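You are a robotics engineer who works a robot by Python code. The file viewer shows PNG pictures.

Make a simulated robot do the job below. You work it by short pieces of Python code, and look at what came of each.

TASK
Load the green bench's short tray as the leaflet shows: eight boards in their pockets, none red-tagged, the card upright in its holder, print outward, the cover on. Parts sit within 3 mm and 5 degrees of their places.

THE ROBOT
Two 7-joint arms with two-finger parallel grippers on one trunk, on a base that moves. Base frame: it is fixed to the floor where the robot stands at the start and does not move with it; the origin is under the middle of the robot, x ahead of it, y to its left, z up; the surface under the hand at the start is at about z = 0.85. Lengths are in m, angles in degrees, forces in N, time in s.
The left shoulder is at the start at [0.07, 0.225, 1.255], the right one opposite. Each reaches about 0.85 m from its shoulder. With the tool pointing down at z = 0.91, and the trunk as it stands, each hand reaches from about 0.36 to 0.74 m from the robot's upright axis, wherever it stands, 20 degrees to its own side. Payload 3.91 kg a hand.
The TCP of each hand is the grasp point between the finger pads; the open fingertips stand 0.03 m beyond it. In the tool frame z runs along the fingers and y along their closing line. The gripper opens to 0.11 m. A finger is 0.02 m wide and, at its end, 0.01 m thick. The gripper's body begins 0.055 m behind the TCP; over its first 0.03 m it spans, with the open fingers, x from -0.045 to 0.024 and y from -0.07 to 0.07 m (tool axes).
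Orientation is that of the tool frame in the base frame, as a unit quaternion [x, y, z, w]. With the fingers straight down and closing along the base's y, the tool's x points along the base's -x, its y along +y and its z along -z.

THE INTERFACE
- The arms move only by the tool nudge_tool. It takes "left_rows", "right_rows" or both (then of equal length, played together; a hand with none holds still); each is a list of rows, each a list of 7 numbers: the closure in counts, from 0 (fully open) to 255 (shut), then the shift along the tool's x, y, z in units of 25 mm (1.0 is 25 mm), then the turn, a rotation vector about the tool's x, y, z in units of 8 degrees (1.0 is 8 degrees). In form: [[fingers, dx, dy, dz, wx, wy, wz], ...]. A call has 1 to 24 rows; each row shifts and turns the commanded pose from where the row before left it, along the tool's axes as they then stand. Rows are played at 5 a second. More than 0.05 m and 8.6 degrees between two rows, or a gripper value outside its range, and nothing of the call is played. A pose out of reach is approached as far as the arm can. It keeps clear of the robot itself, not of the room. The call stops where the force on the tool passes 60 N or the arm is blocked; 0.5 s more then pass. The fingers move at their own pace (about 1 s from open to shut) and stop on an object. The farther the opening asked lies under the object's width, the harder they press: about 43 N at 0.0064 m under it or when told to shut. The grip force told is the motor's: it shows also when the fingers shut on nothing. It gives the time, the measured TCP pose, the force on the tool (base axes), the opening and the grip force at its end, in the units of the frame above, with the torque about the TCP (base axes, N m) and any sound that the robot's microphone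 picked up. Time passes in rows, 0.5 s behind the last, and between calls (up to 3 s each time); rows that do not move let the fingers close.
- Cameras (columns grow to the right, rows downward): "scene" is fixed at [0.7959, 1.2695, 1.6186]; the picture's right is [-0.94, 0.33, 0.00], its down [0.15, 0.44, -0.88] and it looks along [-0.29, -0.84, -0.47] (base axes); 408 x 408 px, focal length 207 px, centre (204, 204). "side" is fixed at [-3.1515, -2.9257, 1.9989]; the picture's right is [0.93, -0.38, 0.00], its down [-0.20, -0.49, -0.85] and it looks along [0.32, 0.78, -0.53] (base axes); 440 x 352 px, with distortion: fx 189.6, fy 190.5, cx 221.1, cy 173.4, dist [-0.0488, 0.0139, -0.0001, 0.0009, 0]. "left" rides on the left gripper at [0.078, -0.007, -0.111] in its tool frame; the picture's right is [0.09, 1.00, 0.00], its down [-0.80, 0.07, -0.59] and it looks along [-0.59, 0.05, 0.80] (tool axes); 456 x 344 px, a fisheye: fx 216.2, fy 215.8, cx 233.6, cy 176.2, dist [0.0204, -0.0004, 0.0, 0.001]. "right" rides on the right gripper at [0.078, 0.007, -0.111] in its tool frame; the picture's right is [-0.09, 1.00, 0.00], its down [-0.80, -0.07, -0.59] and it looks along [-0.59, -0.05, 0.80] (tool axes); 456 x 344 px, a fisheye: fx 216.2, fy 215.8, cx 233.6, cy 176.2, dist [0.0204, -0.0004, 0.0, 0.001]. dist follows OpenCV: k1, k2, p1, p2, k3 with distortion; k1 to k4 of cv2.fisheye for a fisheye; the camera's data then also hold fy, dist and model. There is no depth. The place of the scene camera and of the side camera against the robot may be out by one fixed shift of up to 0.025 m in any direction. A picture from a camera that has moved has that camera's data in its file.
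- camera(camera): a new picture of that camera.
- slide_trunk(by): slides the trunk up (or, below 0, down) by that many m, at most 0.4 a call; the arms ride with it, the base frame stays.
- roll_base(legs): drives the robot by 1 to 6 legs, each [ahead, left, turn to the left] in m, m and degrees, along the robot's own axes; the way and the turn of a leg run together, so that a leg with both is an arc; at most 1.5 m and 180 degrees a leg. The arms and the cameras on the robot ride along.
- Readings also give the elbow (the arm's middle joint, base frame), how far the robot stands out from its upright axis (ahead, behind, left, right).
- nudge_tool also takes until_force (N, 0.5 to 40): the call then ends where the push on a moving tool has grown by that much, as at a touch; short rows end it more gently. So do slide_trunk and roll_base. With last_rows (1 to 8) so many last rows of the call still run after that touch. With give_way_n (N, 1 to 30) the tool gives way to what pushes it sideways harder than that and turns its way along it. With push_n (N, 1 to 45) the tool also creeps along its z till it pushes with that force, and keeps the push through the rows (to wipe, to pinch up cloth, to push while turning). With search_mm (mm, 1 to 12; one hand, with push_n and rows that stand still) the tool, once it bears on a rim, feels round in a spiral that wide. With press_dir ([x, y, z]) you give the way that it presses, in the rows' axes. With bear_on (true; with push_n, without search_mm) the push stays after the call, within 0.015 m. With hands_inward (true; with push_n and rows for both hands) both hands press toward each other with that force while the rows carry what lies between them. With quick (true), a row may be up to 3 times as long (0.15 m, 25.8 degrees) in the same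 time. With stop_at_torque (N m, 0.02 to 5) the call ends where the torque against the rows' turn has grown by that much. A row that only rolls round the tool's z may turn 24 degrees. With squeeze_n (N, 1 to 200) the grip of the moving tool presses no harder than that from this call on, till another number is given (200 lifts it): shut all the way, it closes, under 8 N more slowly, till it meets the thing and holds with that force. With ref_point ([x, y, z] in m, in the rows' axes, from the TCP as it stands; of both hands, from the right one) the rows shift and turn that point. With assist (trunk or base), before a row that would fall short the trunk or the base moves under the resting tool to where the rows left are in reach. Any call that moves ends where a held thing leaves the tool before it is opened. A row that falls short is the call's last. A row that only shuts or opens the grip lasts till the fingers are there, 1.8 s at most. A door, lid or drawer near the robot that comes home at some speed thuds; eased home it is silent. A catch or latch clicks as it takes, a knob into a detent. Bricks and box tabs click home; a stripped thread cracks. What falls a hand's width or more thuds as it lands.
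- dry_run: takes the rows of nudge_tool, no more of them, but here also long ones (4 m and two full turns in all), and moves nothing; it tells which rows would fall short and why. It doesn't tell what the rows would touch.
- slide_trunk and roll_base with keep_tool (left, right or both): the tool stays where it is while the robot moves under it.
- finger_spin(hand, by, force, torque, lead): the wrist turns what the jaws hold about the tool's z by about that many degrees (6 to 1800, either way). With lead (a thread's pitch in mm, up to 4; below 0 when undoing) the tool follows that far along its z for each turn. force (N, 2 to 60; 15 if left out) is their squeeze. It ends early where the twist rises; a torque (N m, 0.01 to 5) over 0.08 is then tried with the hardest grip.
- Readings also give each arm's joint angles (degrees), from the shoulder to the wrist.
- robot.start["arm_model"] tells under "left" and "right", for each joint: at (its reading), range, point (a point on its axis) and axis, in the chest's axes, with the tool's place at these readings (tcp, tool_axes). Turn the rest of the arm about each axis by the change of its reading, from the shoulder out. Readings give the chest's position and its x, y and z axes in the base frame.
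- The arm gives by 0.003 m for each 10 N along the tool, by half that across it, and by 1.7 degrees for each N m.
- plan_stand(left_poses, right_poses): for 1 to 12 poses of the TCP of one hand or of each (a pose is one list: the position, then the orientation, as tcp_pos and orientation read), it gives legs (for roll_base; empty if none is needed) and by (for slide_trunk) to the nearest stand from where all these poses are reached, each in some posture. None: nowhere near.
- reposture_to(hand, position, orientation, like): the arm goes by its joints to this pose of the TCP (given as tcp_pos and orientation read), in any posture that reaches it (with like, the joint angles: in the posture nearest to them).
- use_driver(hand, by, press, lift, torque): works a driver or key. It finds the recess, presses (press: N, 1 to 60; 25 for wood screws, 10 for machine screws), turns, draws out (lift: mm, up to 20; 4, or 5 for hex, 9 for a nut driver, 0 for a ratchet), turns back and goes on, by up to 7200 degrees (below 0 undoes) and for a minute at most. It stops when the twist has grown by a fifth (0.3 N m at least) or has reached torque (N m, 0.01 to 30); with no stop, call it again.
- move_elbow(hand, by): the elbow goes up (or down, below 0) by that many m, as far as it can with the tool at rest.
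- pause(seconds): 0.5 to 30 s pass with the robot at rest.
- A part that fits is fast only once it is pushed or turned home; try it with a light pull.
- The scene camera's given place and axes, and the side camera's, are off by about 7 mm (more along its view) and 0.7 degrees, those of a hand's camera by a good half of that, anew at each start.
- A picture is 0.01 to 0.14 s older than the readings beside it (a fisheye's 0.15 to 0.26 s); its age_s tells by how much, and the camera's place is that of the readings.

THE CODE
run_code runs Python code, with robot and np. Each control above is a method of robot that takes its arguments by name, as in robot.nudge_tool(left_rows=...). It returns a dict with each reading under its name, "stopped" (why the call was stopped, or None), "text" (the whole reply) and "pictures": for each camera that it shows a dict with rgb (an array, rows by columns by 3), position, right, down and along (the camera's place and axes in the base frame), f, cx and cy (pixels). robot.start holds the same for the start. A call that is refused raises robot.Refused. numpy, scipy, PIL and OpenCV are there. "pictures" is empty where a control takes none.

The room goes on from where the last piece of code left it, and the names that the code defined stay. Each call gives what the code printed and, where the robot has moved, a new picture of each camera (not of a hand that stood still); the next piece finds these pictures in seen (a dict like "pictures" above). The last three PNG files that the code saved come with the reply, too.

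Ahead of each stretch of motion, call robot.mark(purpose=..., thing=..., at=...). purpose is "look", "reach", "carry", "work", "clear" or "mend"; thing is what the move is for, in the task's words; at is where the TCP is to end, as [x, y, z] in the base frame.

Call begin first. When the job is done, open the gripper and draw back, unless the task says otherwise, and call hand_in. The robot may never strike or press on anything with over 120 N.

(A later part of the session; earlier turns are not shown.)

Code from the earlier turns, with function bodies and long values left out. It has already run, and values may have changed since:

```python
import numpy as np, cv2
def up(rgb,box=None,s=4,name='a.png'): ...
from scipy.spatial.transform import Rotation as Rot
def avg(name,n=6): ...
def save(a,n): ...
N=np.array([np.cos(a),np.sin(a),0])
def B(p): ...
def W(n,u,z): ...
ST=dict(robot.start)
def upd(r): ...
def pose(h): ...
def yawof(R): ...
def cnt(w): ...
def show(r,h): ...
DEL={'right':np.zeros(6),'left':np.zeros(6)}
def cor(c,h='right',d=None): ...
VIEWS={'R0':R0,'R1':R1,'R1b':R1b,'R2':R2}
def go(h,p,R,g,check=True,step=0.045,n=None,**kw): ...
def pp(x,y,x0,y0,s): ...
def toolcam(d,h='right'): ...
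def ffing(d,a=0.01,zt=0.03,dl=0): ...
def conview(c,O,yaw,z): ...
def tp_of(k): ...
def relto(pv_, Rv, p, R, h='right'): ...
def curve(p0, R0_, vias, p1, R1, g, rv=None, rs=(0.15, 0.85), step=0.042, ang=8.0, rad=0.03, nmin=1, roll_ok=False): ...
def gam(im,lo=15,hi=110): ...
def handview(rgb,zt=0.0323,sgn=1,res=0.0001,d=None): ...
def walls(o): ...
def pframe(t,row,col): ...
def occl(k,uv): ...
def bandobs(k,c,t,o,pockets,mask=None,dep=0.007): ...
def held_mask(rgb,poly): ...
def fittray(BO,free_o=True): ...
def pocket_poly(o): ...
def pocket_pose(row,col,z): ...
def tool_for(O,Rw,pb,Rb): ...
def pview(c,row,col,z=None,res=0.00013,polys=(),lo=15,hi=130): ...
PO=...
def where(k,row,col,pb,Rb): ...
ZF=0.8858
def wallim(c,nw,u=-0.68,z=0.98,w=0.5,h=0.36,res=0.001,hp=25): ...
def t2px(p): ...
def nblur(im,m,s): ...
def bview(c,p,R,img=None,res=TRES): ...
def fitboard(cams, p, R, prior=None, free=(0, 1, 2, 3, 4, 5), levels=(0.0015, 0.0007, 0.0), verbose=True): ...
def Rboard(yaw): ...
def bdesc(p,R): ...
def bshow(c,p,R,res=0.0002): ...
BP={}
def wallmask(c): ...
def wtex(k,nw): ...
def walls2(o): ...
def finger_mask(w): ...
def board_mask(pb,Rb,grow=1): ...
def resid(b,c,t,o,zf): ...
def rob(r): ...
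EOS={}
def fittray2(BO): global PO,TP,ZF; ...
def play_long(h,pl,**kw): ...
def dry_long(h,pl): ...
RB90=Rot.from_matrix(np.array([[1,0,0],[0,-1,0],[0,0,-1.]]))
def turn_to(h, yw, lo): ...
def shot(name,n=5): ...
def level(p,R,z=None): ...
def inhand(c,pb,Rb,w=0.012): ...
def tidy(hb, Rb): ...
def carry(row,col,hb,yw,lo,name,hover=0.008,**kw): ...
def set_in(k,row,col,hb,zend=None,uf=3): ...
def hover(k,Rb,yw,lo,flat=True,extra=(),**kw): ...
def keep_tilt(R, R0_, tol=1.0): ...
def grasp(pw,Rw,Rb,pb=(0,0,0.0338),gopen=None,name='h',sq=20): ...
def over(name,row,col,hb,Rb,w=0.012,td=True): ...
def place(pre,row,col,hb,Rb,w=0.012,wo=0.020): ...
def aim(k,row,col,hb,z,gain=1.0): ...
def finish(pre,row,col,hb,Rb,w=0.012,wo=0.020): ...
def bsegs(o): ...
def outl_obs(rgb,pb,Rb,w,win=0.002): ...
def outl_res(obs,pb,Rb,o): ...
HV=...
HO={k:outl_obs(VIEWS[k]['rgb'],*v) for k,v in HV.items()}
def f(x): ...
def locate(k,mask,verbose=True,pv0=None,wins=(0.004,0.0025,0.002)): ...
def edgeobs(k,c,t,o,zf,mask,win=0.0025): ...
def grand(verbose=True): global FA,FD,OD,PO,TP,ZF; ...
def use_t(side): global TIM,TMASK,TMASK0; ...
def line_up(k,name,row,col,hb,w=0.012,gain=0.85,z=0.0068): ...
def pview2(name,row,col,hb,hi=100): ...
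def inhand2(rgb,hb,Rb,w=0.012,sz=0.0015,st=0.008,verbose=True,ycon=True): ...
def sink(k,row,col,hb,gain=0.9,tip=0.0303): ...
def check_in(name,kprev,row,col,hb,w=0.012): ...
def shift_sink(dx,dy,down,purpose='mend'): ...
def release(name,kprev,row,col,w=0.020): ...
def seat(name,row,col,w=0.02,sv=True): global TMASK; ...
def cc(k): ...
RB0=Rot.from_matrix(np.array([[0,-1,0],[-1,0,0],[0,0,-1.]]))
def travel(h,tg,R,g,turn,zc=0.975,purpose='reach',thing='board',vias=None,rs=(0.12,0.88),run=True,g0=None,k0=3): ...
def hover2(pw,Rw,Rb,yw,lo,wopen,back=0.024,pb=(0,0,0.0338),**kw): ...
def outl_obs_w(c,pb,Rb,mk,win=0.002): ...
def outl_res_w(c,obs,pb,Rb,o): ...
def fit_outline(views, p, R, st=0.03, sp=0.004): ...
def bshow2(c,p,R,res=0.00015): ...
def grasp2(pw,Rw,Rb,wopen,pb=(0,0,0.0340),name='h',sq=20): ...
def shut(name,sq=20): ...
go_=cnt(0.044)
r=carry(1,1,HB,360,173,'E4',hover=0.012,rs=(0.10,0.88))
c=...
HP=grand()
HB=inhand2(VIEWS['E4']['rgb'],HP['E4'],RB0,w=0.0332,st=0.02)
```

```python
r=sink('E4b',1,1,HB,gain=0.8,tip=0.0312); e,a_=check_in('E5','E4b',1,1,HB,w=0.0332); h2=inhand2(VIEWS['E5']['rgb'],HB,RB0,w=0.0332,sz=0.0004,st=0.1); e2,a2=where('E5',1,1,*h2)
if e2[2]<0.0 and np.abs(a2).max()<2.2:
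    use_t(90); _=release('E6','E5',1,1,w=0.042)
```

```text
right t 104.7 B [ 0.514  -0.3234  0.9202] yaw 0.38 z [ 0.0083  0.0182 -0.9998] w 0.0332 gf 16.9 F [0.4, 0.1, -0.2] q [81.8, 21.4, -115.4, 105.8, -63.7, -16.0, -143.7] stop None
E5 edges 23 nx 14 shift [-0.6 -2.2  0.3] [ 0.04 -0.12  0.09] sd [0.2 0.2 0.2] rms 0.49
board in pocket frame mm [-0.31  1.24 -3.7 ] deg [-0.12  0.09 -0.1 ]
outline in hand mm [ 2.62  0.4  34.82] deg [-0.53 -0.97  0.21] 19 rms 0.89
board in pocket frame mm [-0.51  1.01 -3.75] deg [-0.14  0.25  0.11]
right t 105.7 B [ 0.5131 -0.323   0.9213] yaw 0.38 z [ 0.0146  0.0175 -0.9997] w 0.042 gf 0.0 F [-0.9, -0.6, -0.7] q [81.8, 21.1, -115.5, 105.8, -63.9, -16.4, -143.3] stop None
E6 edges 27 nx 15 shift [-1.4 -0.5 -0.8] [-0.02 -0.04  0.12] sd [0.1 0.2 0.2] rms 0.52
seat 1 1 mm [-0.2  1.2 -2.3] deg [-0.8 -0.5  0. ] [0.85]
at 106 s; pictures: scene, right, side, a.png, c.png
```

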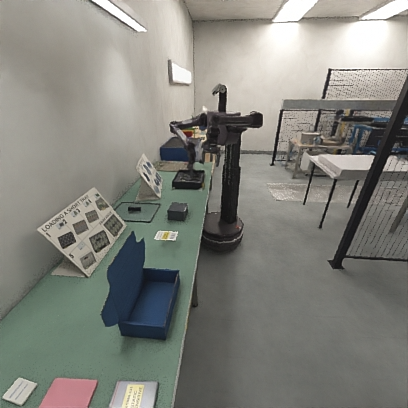

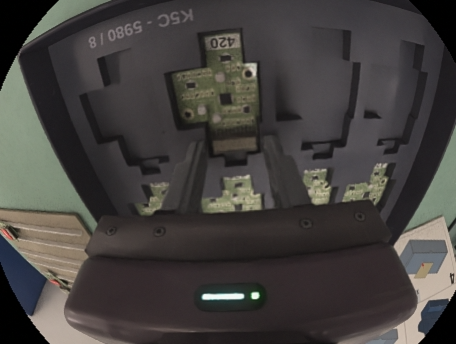

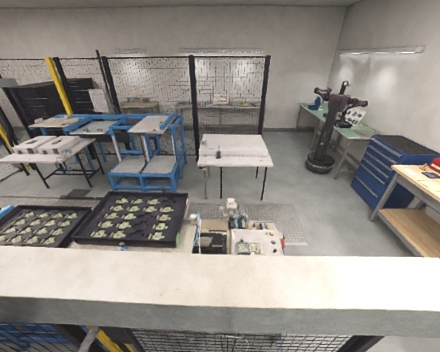

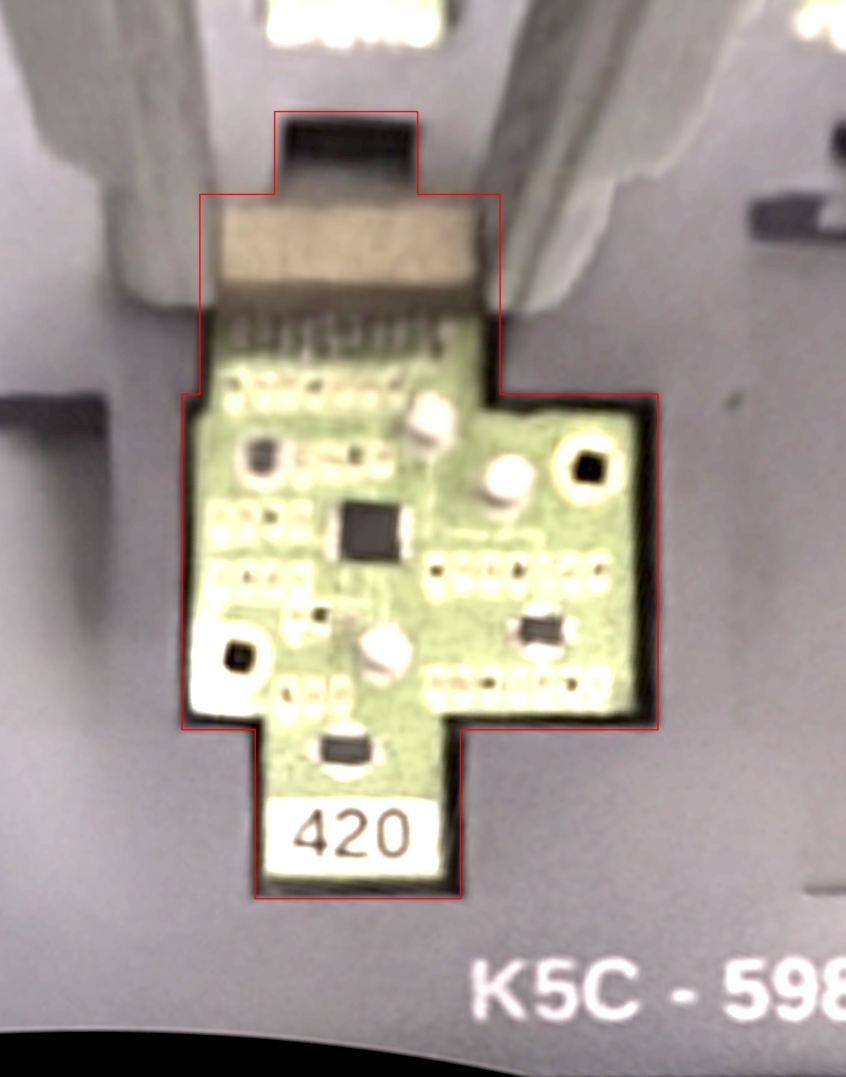

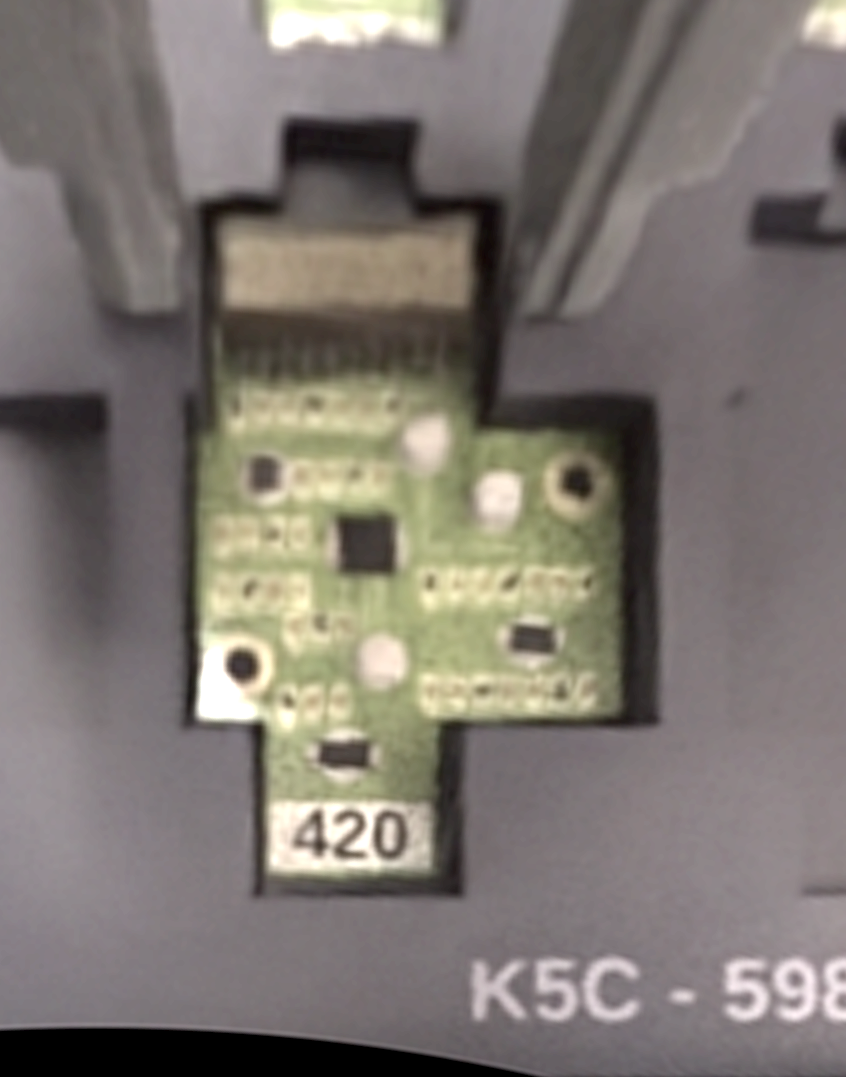

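```python
def leaned(Rb,pitch,h=0.0035):
    Rn=Rot.from_euler('y',pitch,degrees=True)*Rb
    return np.array([0,0,0.0305])-h*Rn.as_matrix()[:,2],Rn
HULL=np.array([(x,y,z) for x in(-0.047,0.026) for y in(-0.062,0.062) for z in(-0.055,-0.11)]+[(0.103,y,z) for y in(-0.03,0.03) for z in(-0.09,-0.14)]+[(x,y,-0.2) for x in(-0.05,0.05) for y in(-0.05,0.05)])
def nmax(pl): return max(float(((p_+R_.apply(HULL))@N).max()) for p_,R_,_ in pl)
def hover3(pw,Rw,hb,yw,lo,wopen,back=0.024,rs=(0.1,0.78),run=True,g0=None,pre=(0,0,0),lim=1.035):
    p,R=tool_for(pw,Rw,*hb); nb=Rw.as_matrix()[:,2]; pg=p.copy(); p=p+nb*back
    y1=yawof(R); y1+=360*np.round((yw-y1)/360); p0,R0_=pose('right'); a_=p0.copy(); a_[2]=0.975
    b_=p+nb*(0.975-p[2])/nb[2]+W(*pre); tr=turn_to('right',y1,lo)
    pl=curve(p0,R0_,[a_,b_],p,R,0,rv=tr,rs=rs,rad=0.04); nm=nmax(pl+[(pg,R,0)]); print('tool',B(p),np.round(B(R.as_matrix()[:,2]),2),'nearest to wall n',round(nm,3))
    if nm>lim: return None
    return travel('right',p,R,cnt(wopen),tr,vias=[a_,b_],g0=g0,rs=rs,run=run)
HBH=leaned(RB90,-14); BP['H']=(W(0.951,-0.794,0.871),Rboard(80))
print(yawof(tool_for(*BP['H'],*HBH)[1]))
r=hover3(*BP['H'],HBH,170,360,0.020,g0=cnt(0.042),pre=(-0.02,0,0))
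if r:
    c=shot('H1',6); up(c['rgb'],(0,0,456,230),3,'a.png'); use_t(90)
    p,R,sc=fitboard([(c,finger_mask(0.02))],*BP['H'],levels=(0.003,0.0015,0.0007,0)); print(bdesc(p,R),sc); BP['H']=(p,R)
    save(bshow2(c,p,R),'b.png')
```

```text
170.0
tool [ 0.9437 -0.7927  0.9281] [ 0.24 -0.04 -0.97] nearest to wall n 1.026
31 rows; every row is in reach
right t 113.9 B [ 0.9442 -0.7933  0.9232] yaw 169.92 z [ 0.235  -0.0385 -0.9712] w 0.0197 gf 0.1 F [-0.4, 0.4, -0.4] q [79.7, 88.0, -118.1, 69.4, -42.3, 3.5, -48.9] stop None
con [ 0.9532 -0.7931  0.8719] yaw 77.49  pitch(con up) 0.2 roll(lobe up) -0.8 [0.88]
at 114 s; pictures: scene, right, side, a.png, b.png
```

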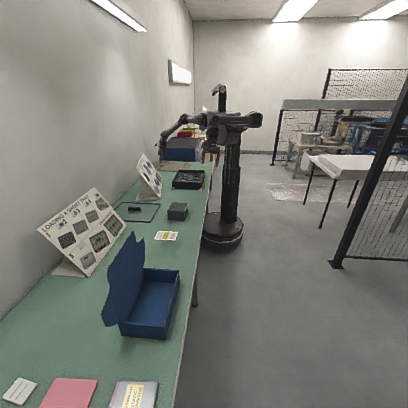

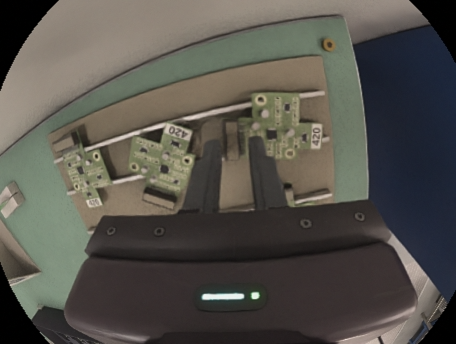

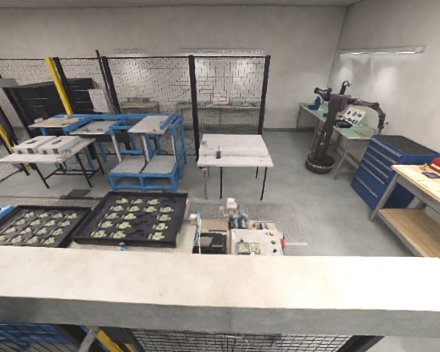

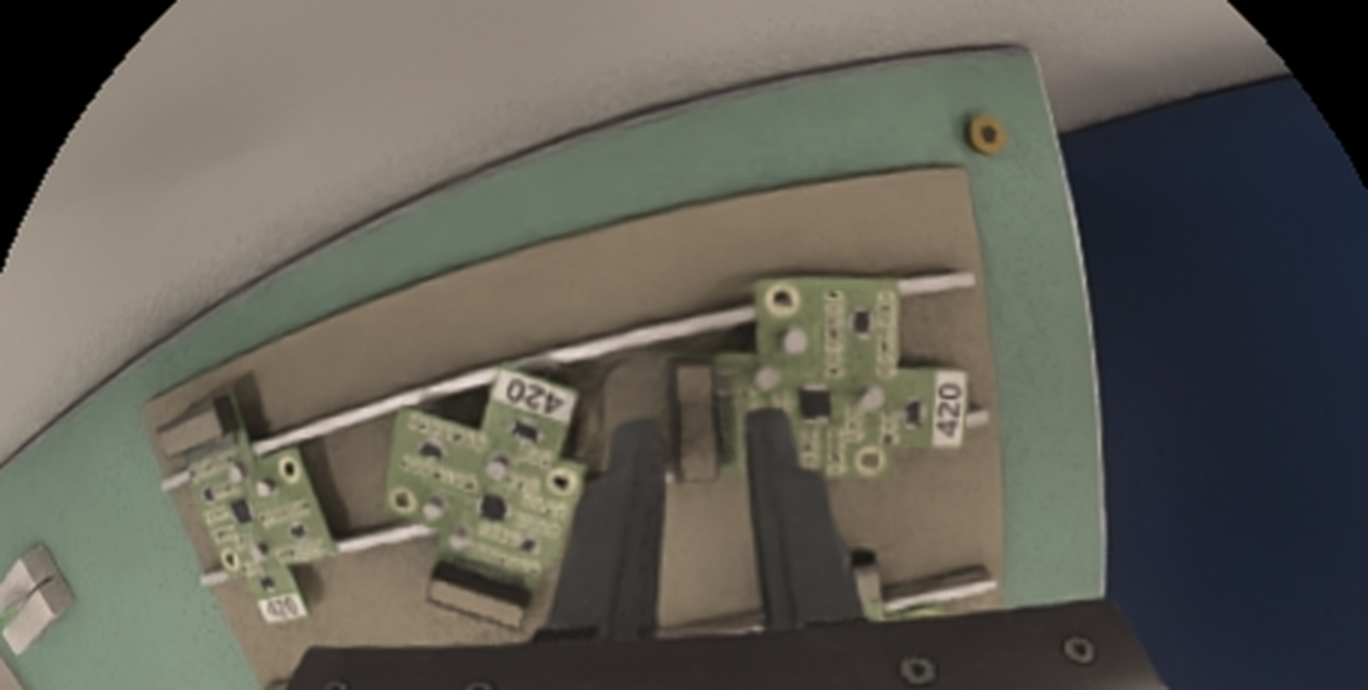

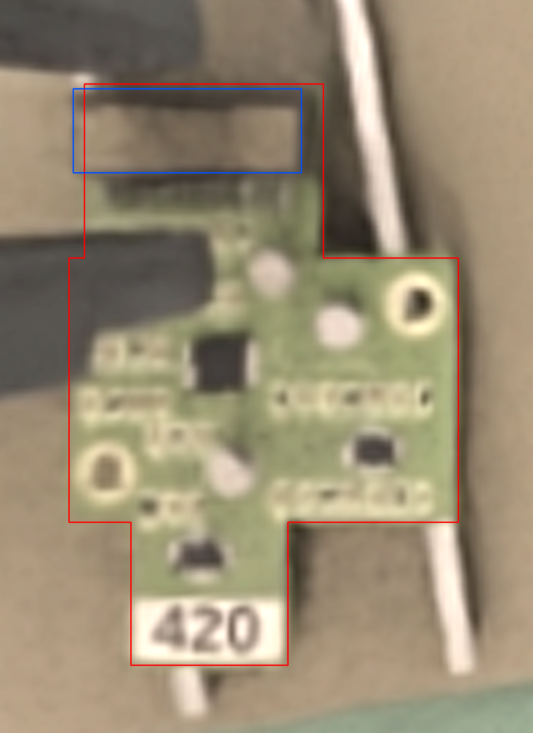

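```python
pw,Rw=level(*BP['H']); pw[2]=0.8717
print('wall',nmax([(*tool_for(pw,Rw,*HBH),0)]))
r,hb=grasp2(pw,Rw,HBH[1],0.020,pb=HBH[0],name='H')
nb=HBH[1].as_matrix()[:,2]; hgt=(np.array([0,0,0.0305])-hb[0])@nb; off=HBH[1].inv().apply(hb[0]-HBH[0]); print('tip height',hgt,'offset in board axes',np.round(off*1000,1))
if 0.0018<hgt<0.0052 and abs(off[0])<0.004 and abs(off[1])<0.0025:
    c=shut('H3'); HB=inhand(c,hb[0]*[1,0,1],HBH[1],ST['right_width']); up(c['rgb'],(170,60,340,200),7,'a.png')
```

```text
wall 1.0288384891052778
right t 115.7 B [ 0.9487 -0.7912  0.906 ] yaw 167.57 z [ 0.23   -0.0397 -0.9724] w 0.0197 gf 0.0 F [-0.6, 0.3, 0.5] q [76.7, 84.6, -119.3, 66.3, -39.2, 5.4, -44.3] stop None
under hand mm [-0.6 -0.6 34. ] deg [-0.32 -0.17 -0.05] [0.88]
tip height 0.003555153025766169 offset in board axes [ 0.2  0.6 -0.1]
right t 117.2 B [ 0.9485 -0.7916  0.9064] yaw 167.56 z [ 0.2319 -0.0395 -0.9719] w 0.0119 gf 17.4 F [0.6, -0.8, 1.5] q [76.6, 84.8, -119.2, 66.4, -39.2, 5.5, -44.4] stop None
in hand mm [-0.9 -0.4 34.6] deg [-0.23  0.9  -0.11] [0.88]
at 117 s; pictures: scene, right, side, b.png, a.png
```

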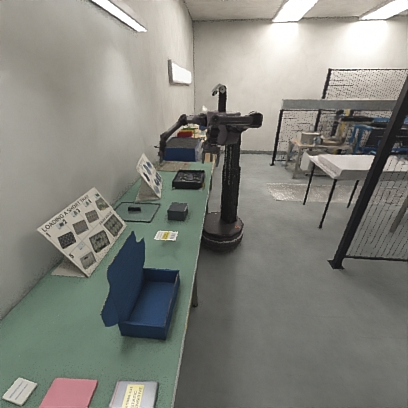

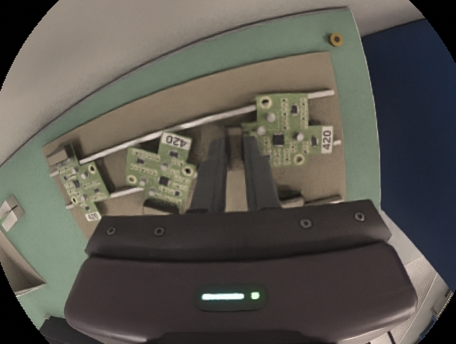

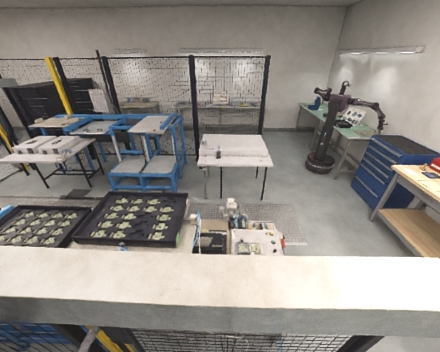

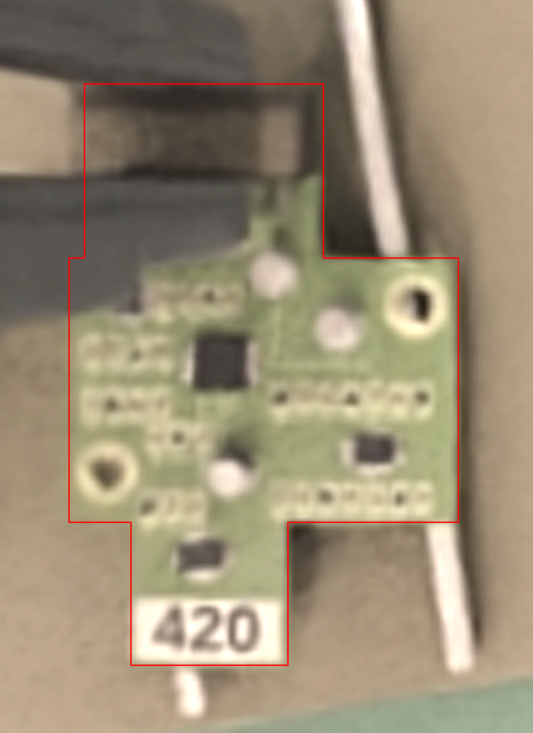

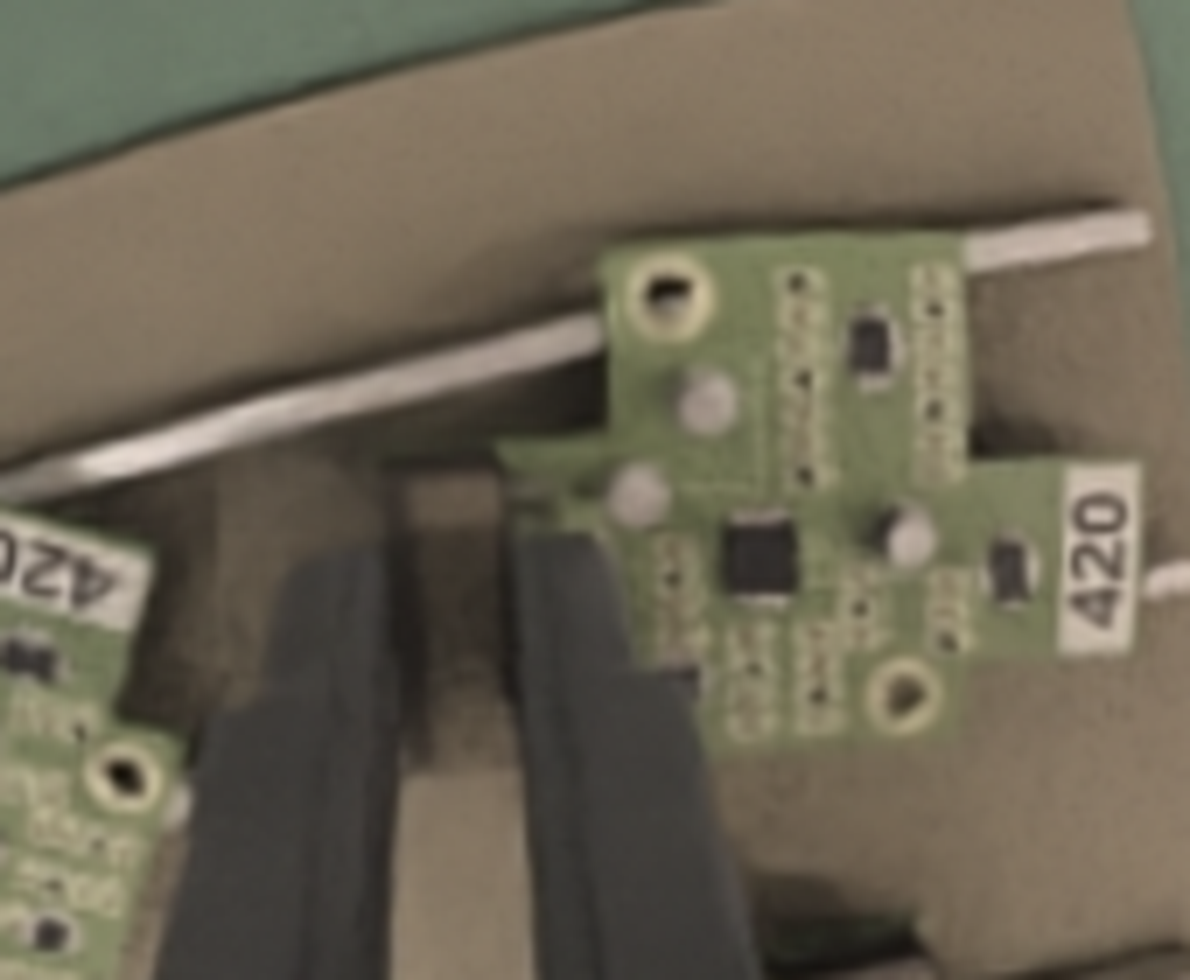

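```python
def carry2(row,col,hb,yw,lo,name,hover=0.012,rs=(0.15,0.85),pull=0.0,lim=1.037):
    O,Rw=pocket_pose(row,col,ZF+hover); p,R=tool_for(O,Rw,*hb)
    y1=yawof(R); y1+=360*np.round((yw-y1)/360); tr=turn_to('right',y1,lo); p0,R0_=pose('right')
    a_=p0-N*pull; a_[2]=0.978; b_=p.copy(); b_[2]=0.978
    nm=nmax(curve(p0,R0_,[a_,b_],p,R,0,rv=tr,rs=rs,rad=0.04)); print('nearest to wall',round(nm,3))
    if nm>lim: return None
    r=travel('right',p,R,255,tr,purpose='carry',vias=[a_,b_],rs=rs)
    if r is None or r['stopped']: return None
    shot(name,6); return r
def over2(name,row,col,hb,Rb,w,st=0.015):
    h2=inhand2(VIEWS[name]['rgb'],hb,Rb,w=w,st=st)
    tc=toolcam(DEL['right']); tc['rgb']=VIEWS[name]['rgb']; save(bshow2(tc,*h2),'b.png')
    EOS[name]=locate(name,finger_mask(w)|board_mask(*h2),wins=(0.005,0.003,0.002)); where(name,row,col,*h2); print([(b['row'],b['col'],b['wi']) for b in EOS[name]])
    c=cc(name); ks=[(row,k) for k in(col+1,col,col-1) if 0<=k<4]+[(1-row,col)]
    save(np.hstack([pview(c,*k,polys=[(pocket_poly(PO),(255,0,0))],hi=120,res=0.0002) for k in ks[:3]]),'c.png'); return h2
HB=(np.array([-0.0008,0,0.0343]),HBH[1])
r=carry2(1,0,HB,90,168,'H4',pull=0.015,rs=(0.2,0.85))
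if r: HB=over2('H4',1,0,HB,HBH[1],0.012)
```

```text
nearest to wall 1.027
18 rows; every row is in reach
right t 121.9 B [ 0.5115 -0.3897  0.9332] yaw 90.59 z [ 0.0079 -0.2428 -0.9701] w 0.0119 gf 16.6 F [0.3, -0.1, -0.3] q [87.5, 17.6, -121.7, 108.7, -70.1, -3.0, 133.3] stop None
outline in hand mm [-1.87  0.07 35.3 ] deg [ 0.02 -0.69  0.07] 16 rms 0.54
H4 edges 9 nx 3 shift [-2.3 -0.4  0.2] [ 0.03  0.12 -0.08] sd [0.3 0.3 0.4] rms 1.03
board in pocket frame mm [-0.42 -3.17  8.86] deg [-0.01 -0.89  0.22]
[(0, 0, 0), (0, 0, 1), (0, 0, 2), (0, 0, 8), (0, 0, 9), (0, 0, 10), (0, 1, 8), (0, 1, 9), (1, 1, 7)]
at 122 s; pictures: scene, right, side, b.png, c.png
```

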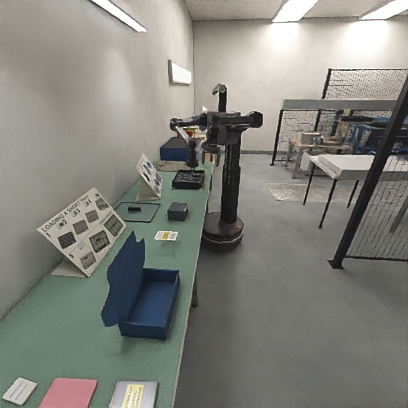

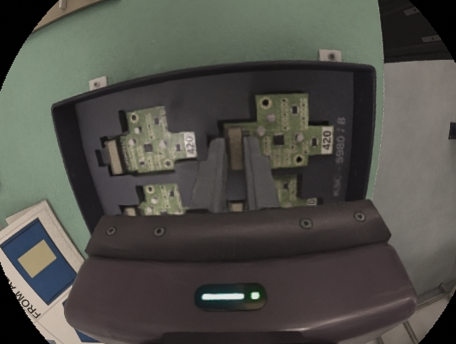

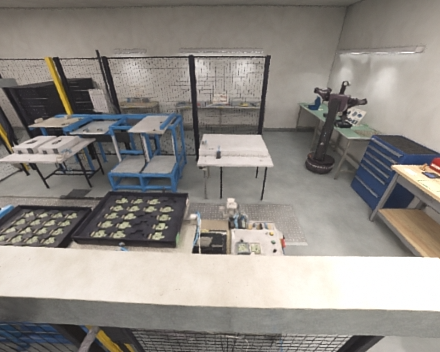

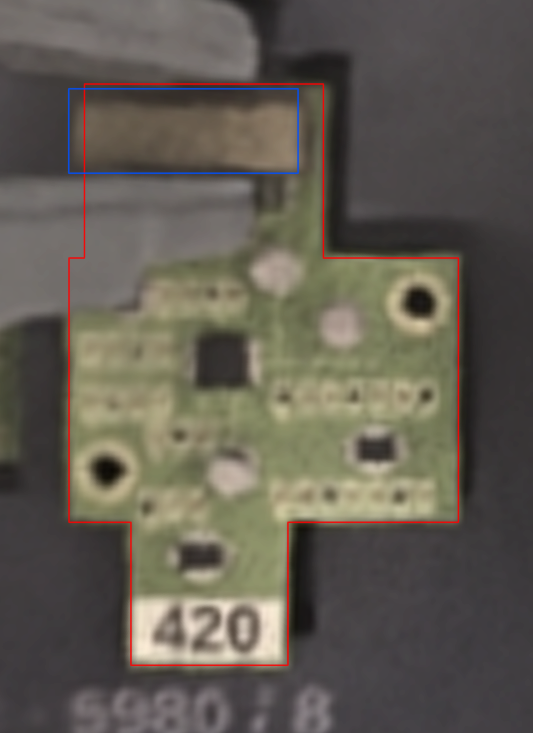

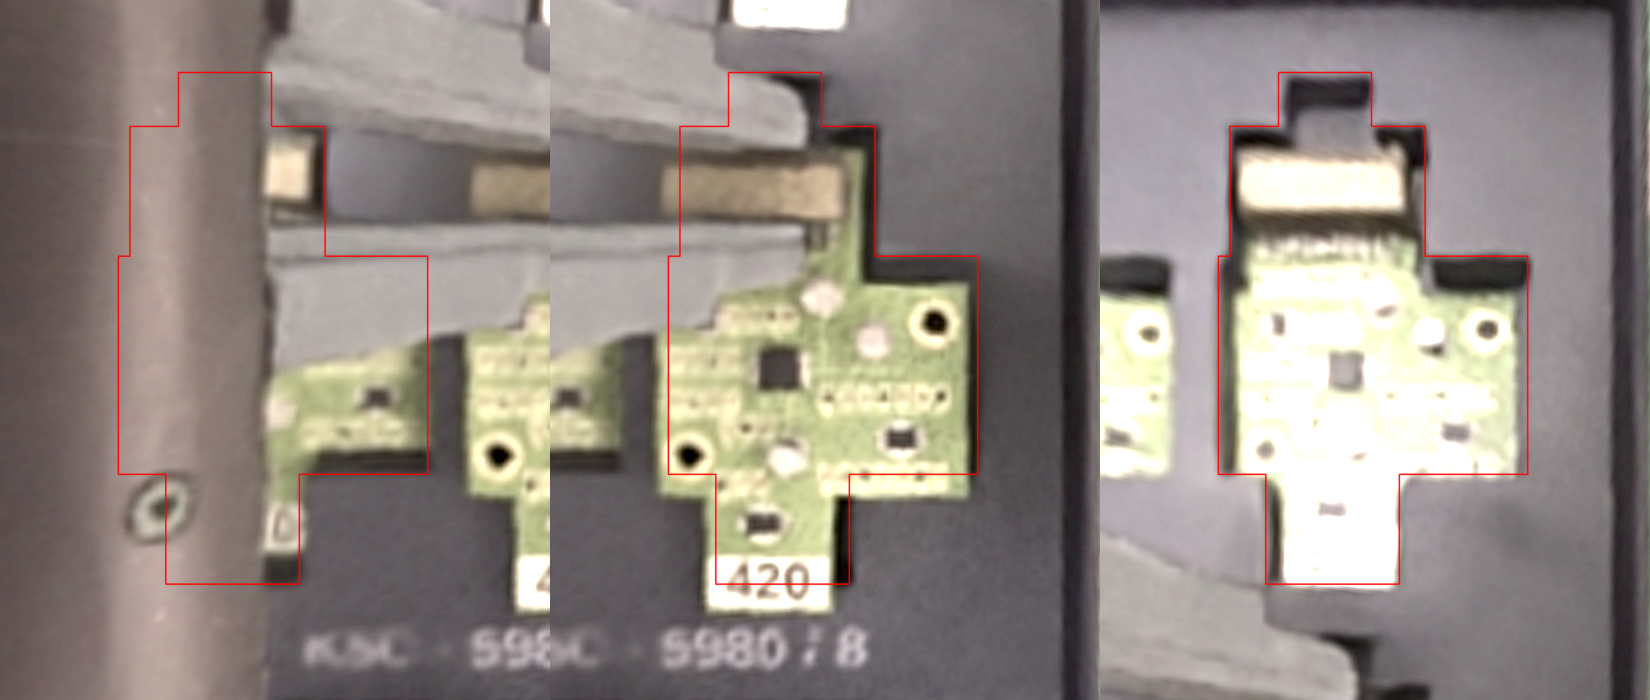

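```python
BIAS=np.array([-0.0002,0.0001,0])
e,a_=line_up('H4','H4b',1,0,HB,gain=0.85)
save(pview2('H4b',1,0,HB,hi=120),'a.png')
```

```text
right t 122.6 B [ 0.513  -0.3885  0.9315] yaw 90.59 z [ 0.0079 -0.2428 -0.9701] w 0.0119 gf 17.5 F [0.0, -0.5, -0.5] q [87.4, 17.8, -121.9, 108.3, -69.9, -3.1, 132.8] stop None
H4b edges 8 nx 3 shift [-2.2  0.2  0.6] [0.03 0.07 0.05] sd [0.3 0.3 0.4] rms 0.42
board in pocket frame mm [ 1.16 -0.26  6.49] deg [ 0.04 -0.84  0.28]
at 123 s; pictures: scene, side, a.png
```

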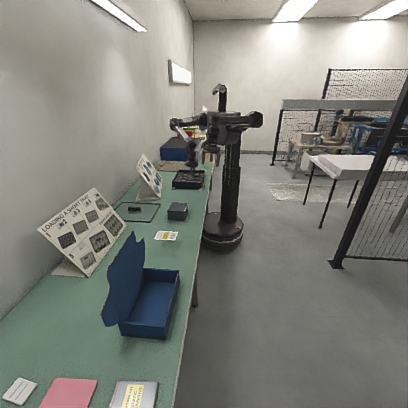

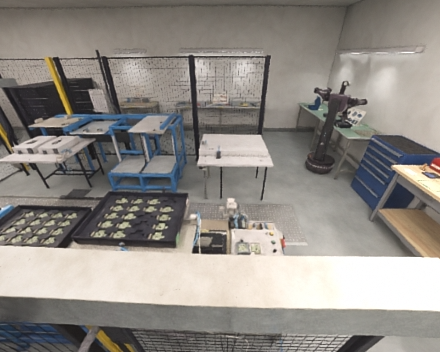

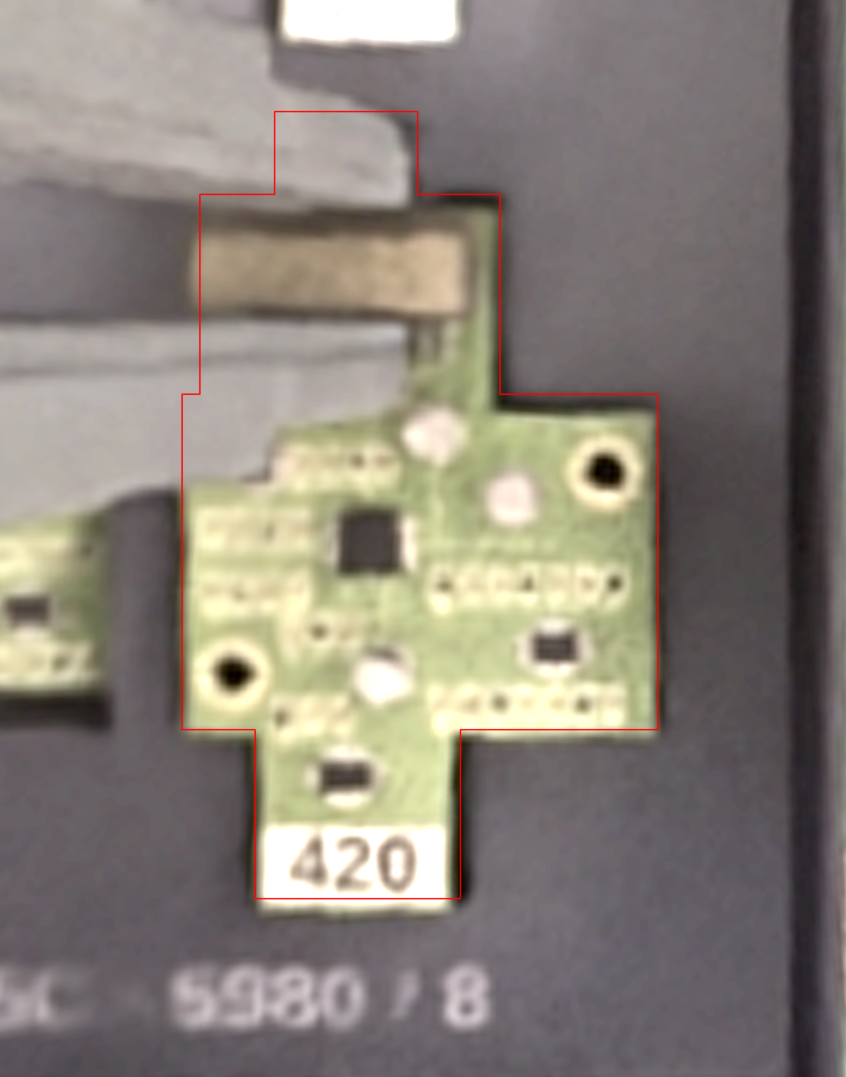

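```python
BIAS=np.array([0.0001,0.0001,0])
r=sink('H4b',1,0,HB,gain=1.0,tip=0.0331); e,a_=check_in('H5','H4b',1,0,HB); h2=inhand2(VIEWS['H5']['rgb'],HB,HBH[1],sz=0.0004,st=0.1); e2,a2=where('H5',1,0,*h2)
if e2[2]<0.0 and abs(a2[0])<1.3 and abs(a2[1])<2.5:
    use_t(90); _=release('H6','H5',1,0)
```

```text
right t 124.2 B [ 0.5134 -0.3885  0.9207] yaw 90.03 z [ 0.0028 -0.2449 -0.9695] w 0.0119 gf 17.3 F [0.5, -0.3, 0.0] q [86.1, 17.2, -122.4, 106.7, -69.2, -3.7, 132.5] stop None
H5 edges 8 nx 3 shift [-1.5  0.3  2.7] [ 0.   -0.    0.04] sd [0.3 0.3 0.4] rms 0.45
board in pocket frame mm [-0.41 -0.56 -1.18] deg [ 0.08 -0.97 -0.27]
outline in hand mm [-1.94  0.08 35.51] deg [-0.39 -2.56  0.3 ] 16 rms 0.75
board in pocket frame mm [-0.42 -0.56 -1.4 ] deg [-0.34 -2.83 -0.03]
at 124 s; pictures: scene, right, side, a.png
```

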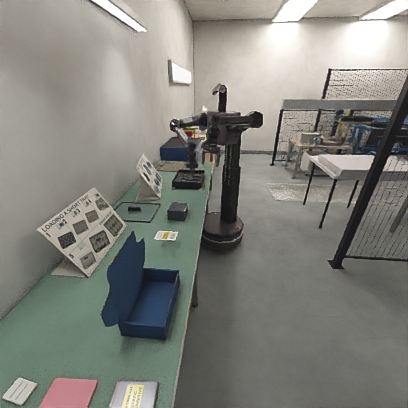

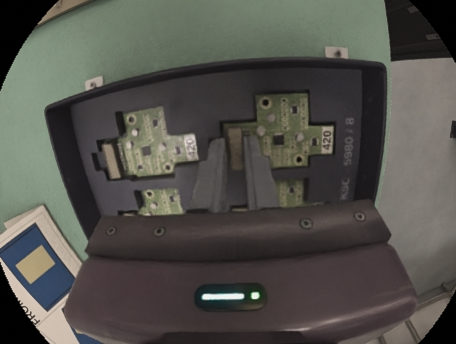

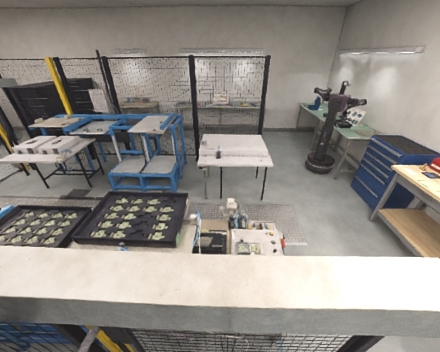

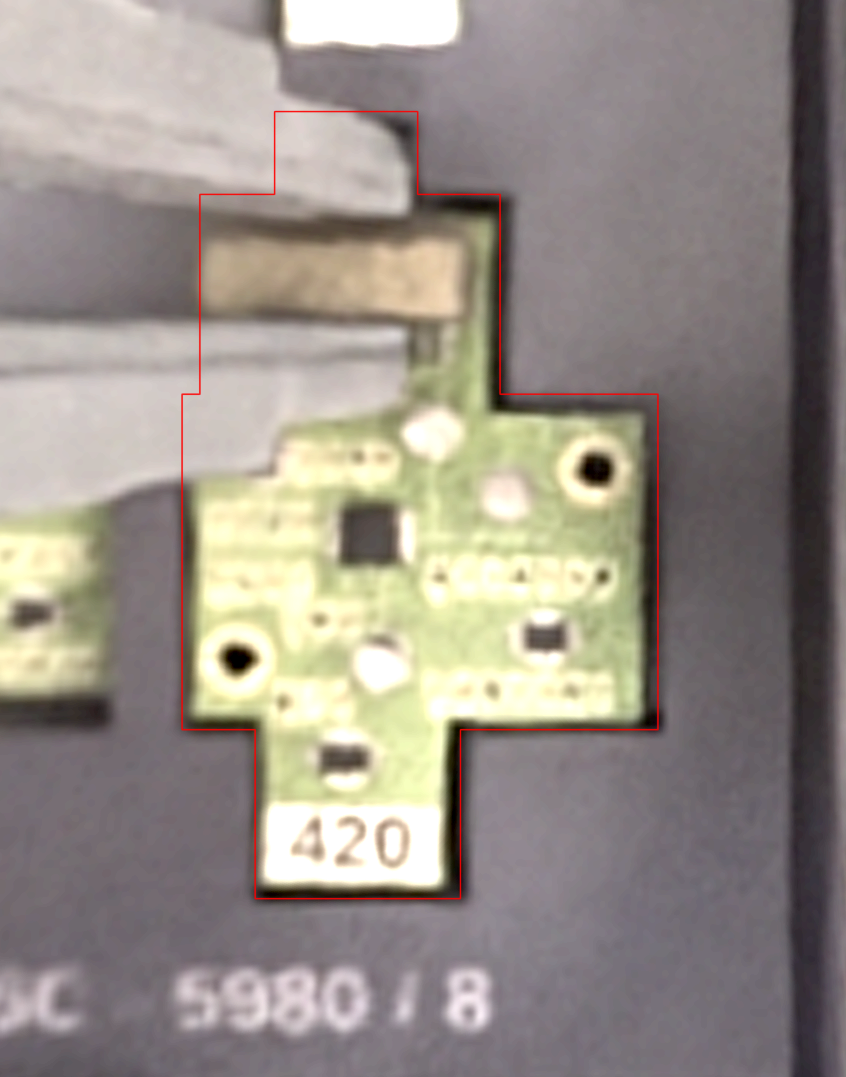

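```python
use_t(90); _=release('H6','H5',1,0)
fm=finger_mask(0.02)
p,R,sc=fitboard([(cc('H1'),fm)],W(1.0,-0.6256,0.8712),Rboard(-3),free=(0,1,5),levels=(0.0015,0)); print('F',bdesc(p,R),sc)
p,R,sc=fitboard([(cc('R2'),None),(cc('R3'),None)],p,R,levels=(0.001,0)); print('F',bdesc(p,R),sc); BP['F']=(p,R)
G_o=fit_outline([('H1',fm),('H2',fm),('R2',fm*0),('R3',fm*0)],*BP['G'])
save(np.hstack([bshow2(cc('H1'),*G_o),bshow2(cc('R3'),*G_o),bshow2(cc('H1'),*BP['F'])]),'b.png')
```

```text
right t 124.9 B [ 0.513  -0.3878  0.9206] yaw 90.08 z [ 0.0046 -0.2462 -0.9692] w 0.0199 gf 0.0 F [-0.2, 0.8, 0.4] q [86.0, 17.2, -122.4, 106.7, -69.3, -3.7, 132.6] stop None
H6 edges 12 nx 5 shift [-1.3  0.   1.2] [ 0.07  0.05 -0.02] sd [0.2 0.2 0.3] rms 0.84
seat 1 0 mm [ 1.  -0.7  0.3] deg [ 0.  -1.3 -0.2] [0.89]
F con [ 1.0026 -0.6257  0.8712] yaw -2.42  pitch(con up) 0.0 roll(lobe up) 0.0 [0.86]
F con [ 1.0017 -0.6265  0.87  ] yaw -2.77  pitch(con up) 0.1 roll(lobe up) 0.9 [0.85, 0.85]
outline con [ 0.9143 -0.7082  0.8656] yaw 141.69  pitch(con up) -10.0 roll(lobe up) 6.6 [7, 9, 10, 11] sd [0.2 0.5 0.8] [0.4 0.8 0.2] rms 0.73 [[-0.1, -0.2, -1.2], [-1.9, -1.0, 0.0], [-2.8, -0.5, 0.8]]
at 125 s; pictures: scene, right, side, c.png, b.png
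```

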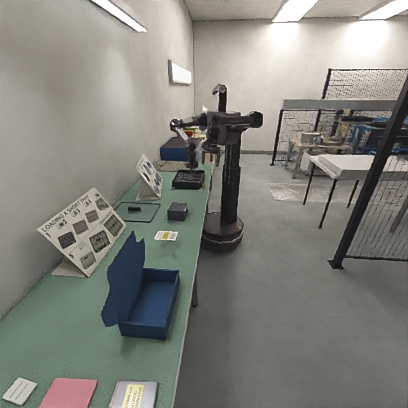

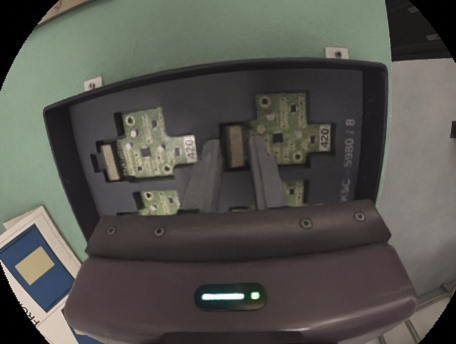

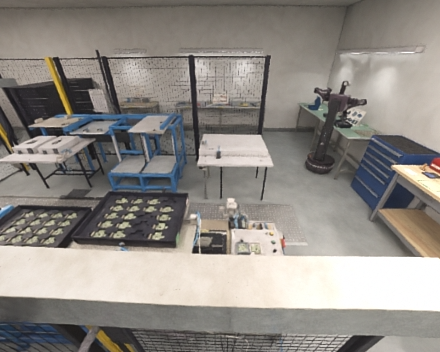

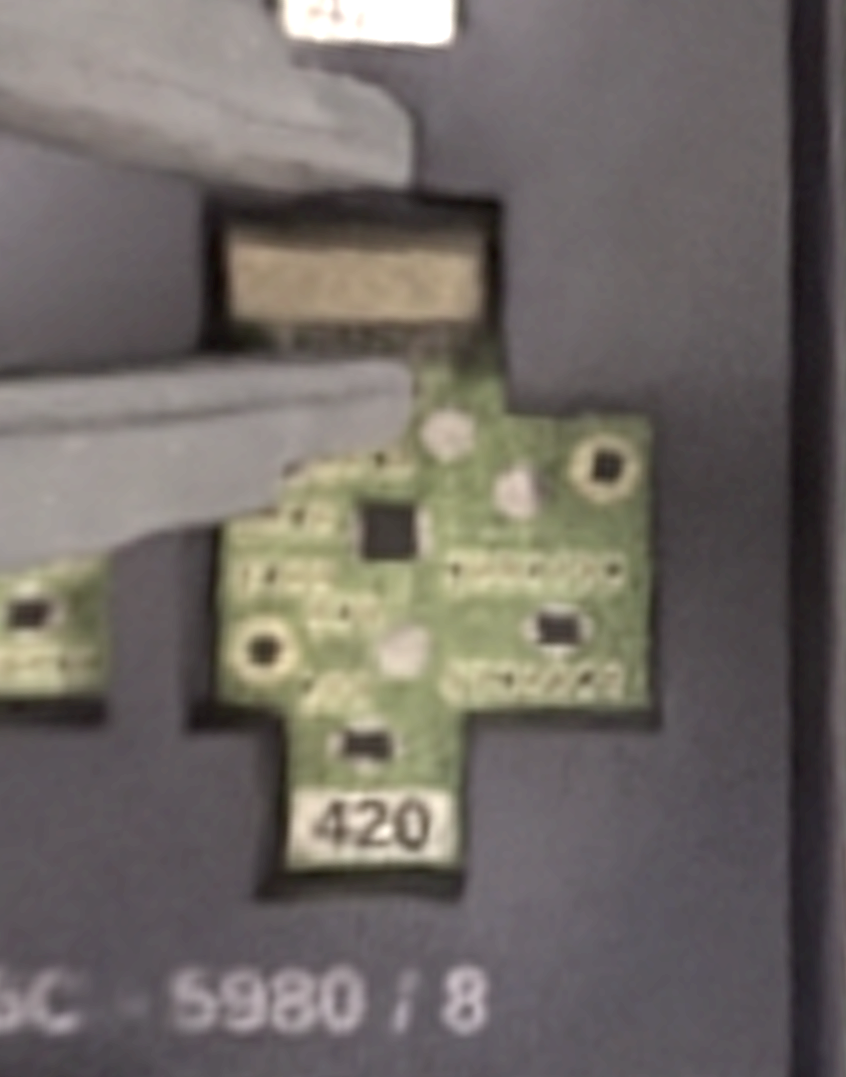

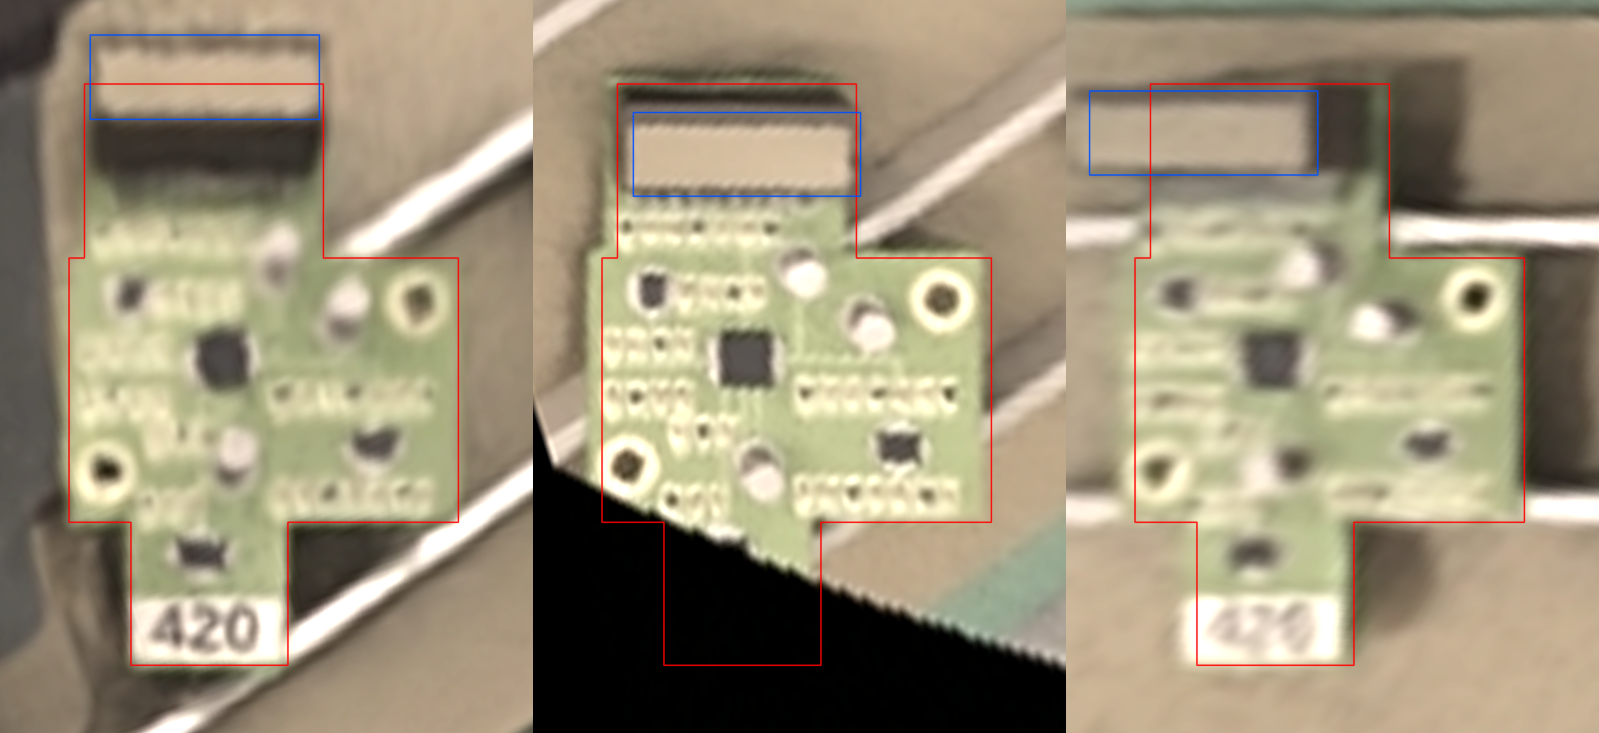

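```python
import inspect
s=avg('scene',4); up(s['rgb'],None,2,'a.png')
c=avg('right',3); up(c['rgb'],None,2,'b.png')
c=avg('left',3); up(c['rgb'],None,2,'c.png')
print(ST.keys())
print(HULL.shape, np.round(HULL,3))
print(RB0.as_matrix().round(2),RB90.as_matrix().round(2))
```

```text
dict_keys(['stopped', 'text', 'time', 'left_tcp_pos', 'left_orientation', 'left_wrist_force', 'left_moment', 'left_width', 'left_grasp_force', 'left_joint angles', 'left_elbow', 'right_tcp_pos', 'right_orientation', 'right_wrist_force', 'right_moment', 'right_width', 'right_grasp_force', 'right_joint angles', 'right_elbow', 'trunk travel left (down, up)', 'robot x, y, heading', 'stands out', 'chest position', 'chest axes', 'pictures', 'arm_model', "left joints allow a turn about the tool's z of", "right joints allow a turn about the tool's z of", 'left_mean force', 'right_mean force', 'stopped in row 6 (right hand)', 'stopped in row 4 (right hand)', 'stopped in row 8 (right hand)', 'stopped in row 3 (right hand)', 'stopped in row 5 (right hand)'])
(16, 3) [[-0.047 -0.062 -0.055]
 [-0.047 -0.062 -0.11 ]
 [-0.047  0.062 -0.055]
 [-0.047  0.062 -0.11 ]
 [ 0.026 -0.062 -0.055]
 [ 0.026 -0.062 -0.11 ]
 [ 0.026  0.062 -0.055]
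 [ 0.026  0.062 -0.11 ]
 [ 0.103 -0.03  -0.09 ]
 [ 0.103 -0.03  -0.14 ]
 [ 0.103  0.03  -0.09 ]
 [ 0.103  0.03  -0.14 ]
 [-0.05  -0.05  -0.2  ]
 [-0.05   0.05  -0.2  ]
 [ 0.05  -0.05  -0.2  ]
 [ 0.05   0.05  -0.2  ]]
[[ 0. -1.  0.]
 [-1.  0. -0.]
 [ 0.  0. -1.]] [[ 1.  0.  0.]
 [ 0. -1.  0.]
 [ 0.  0. -1.]]
at 125 s; pictures: a.png, b.png, c.png
```

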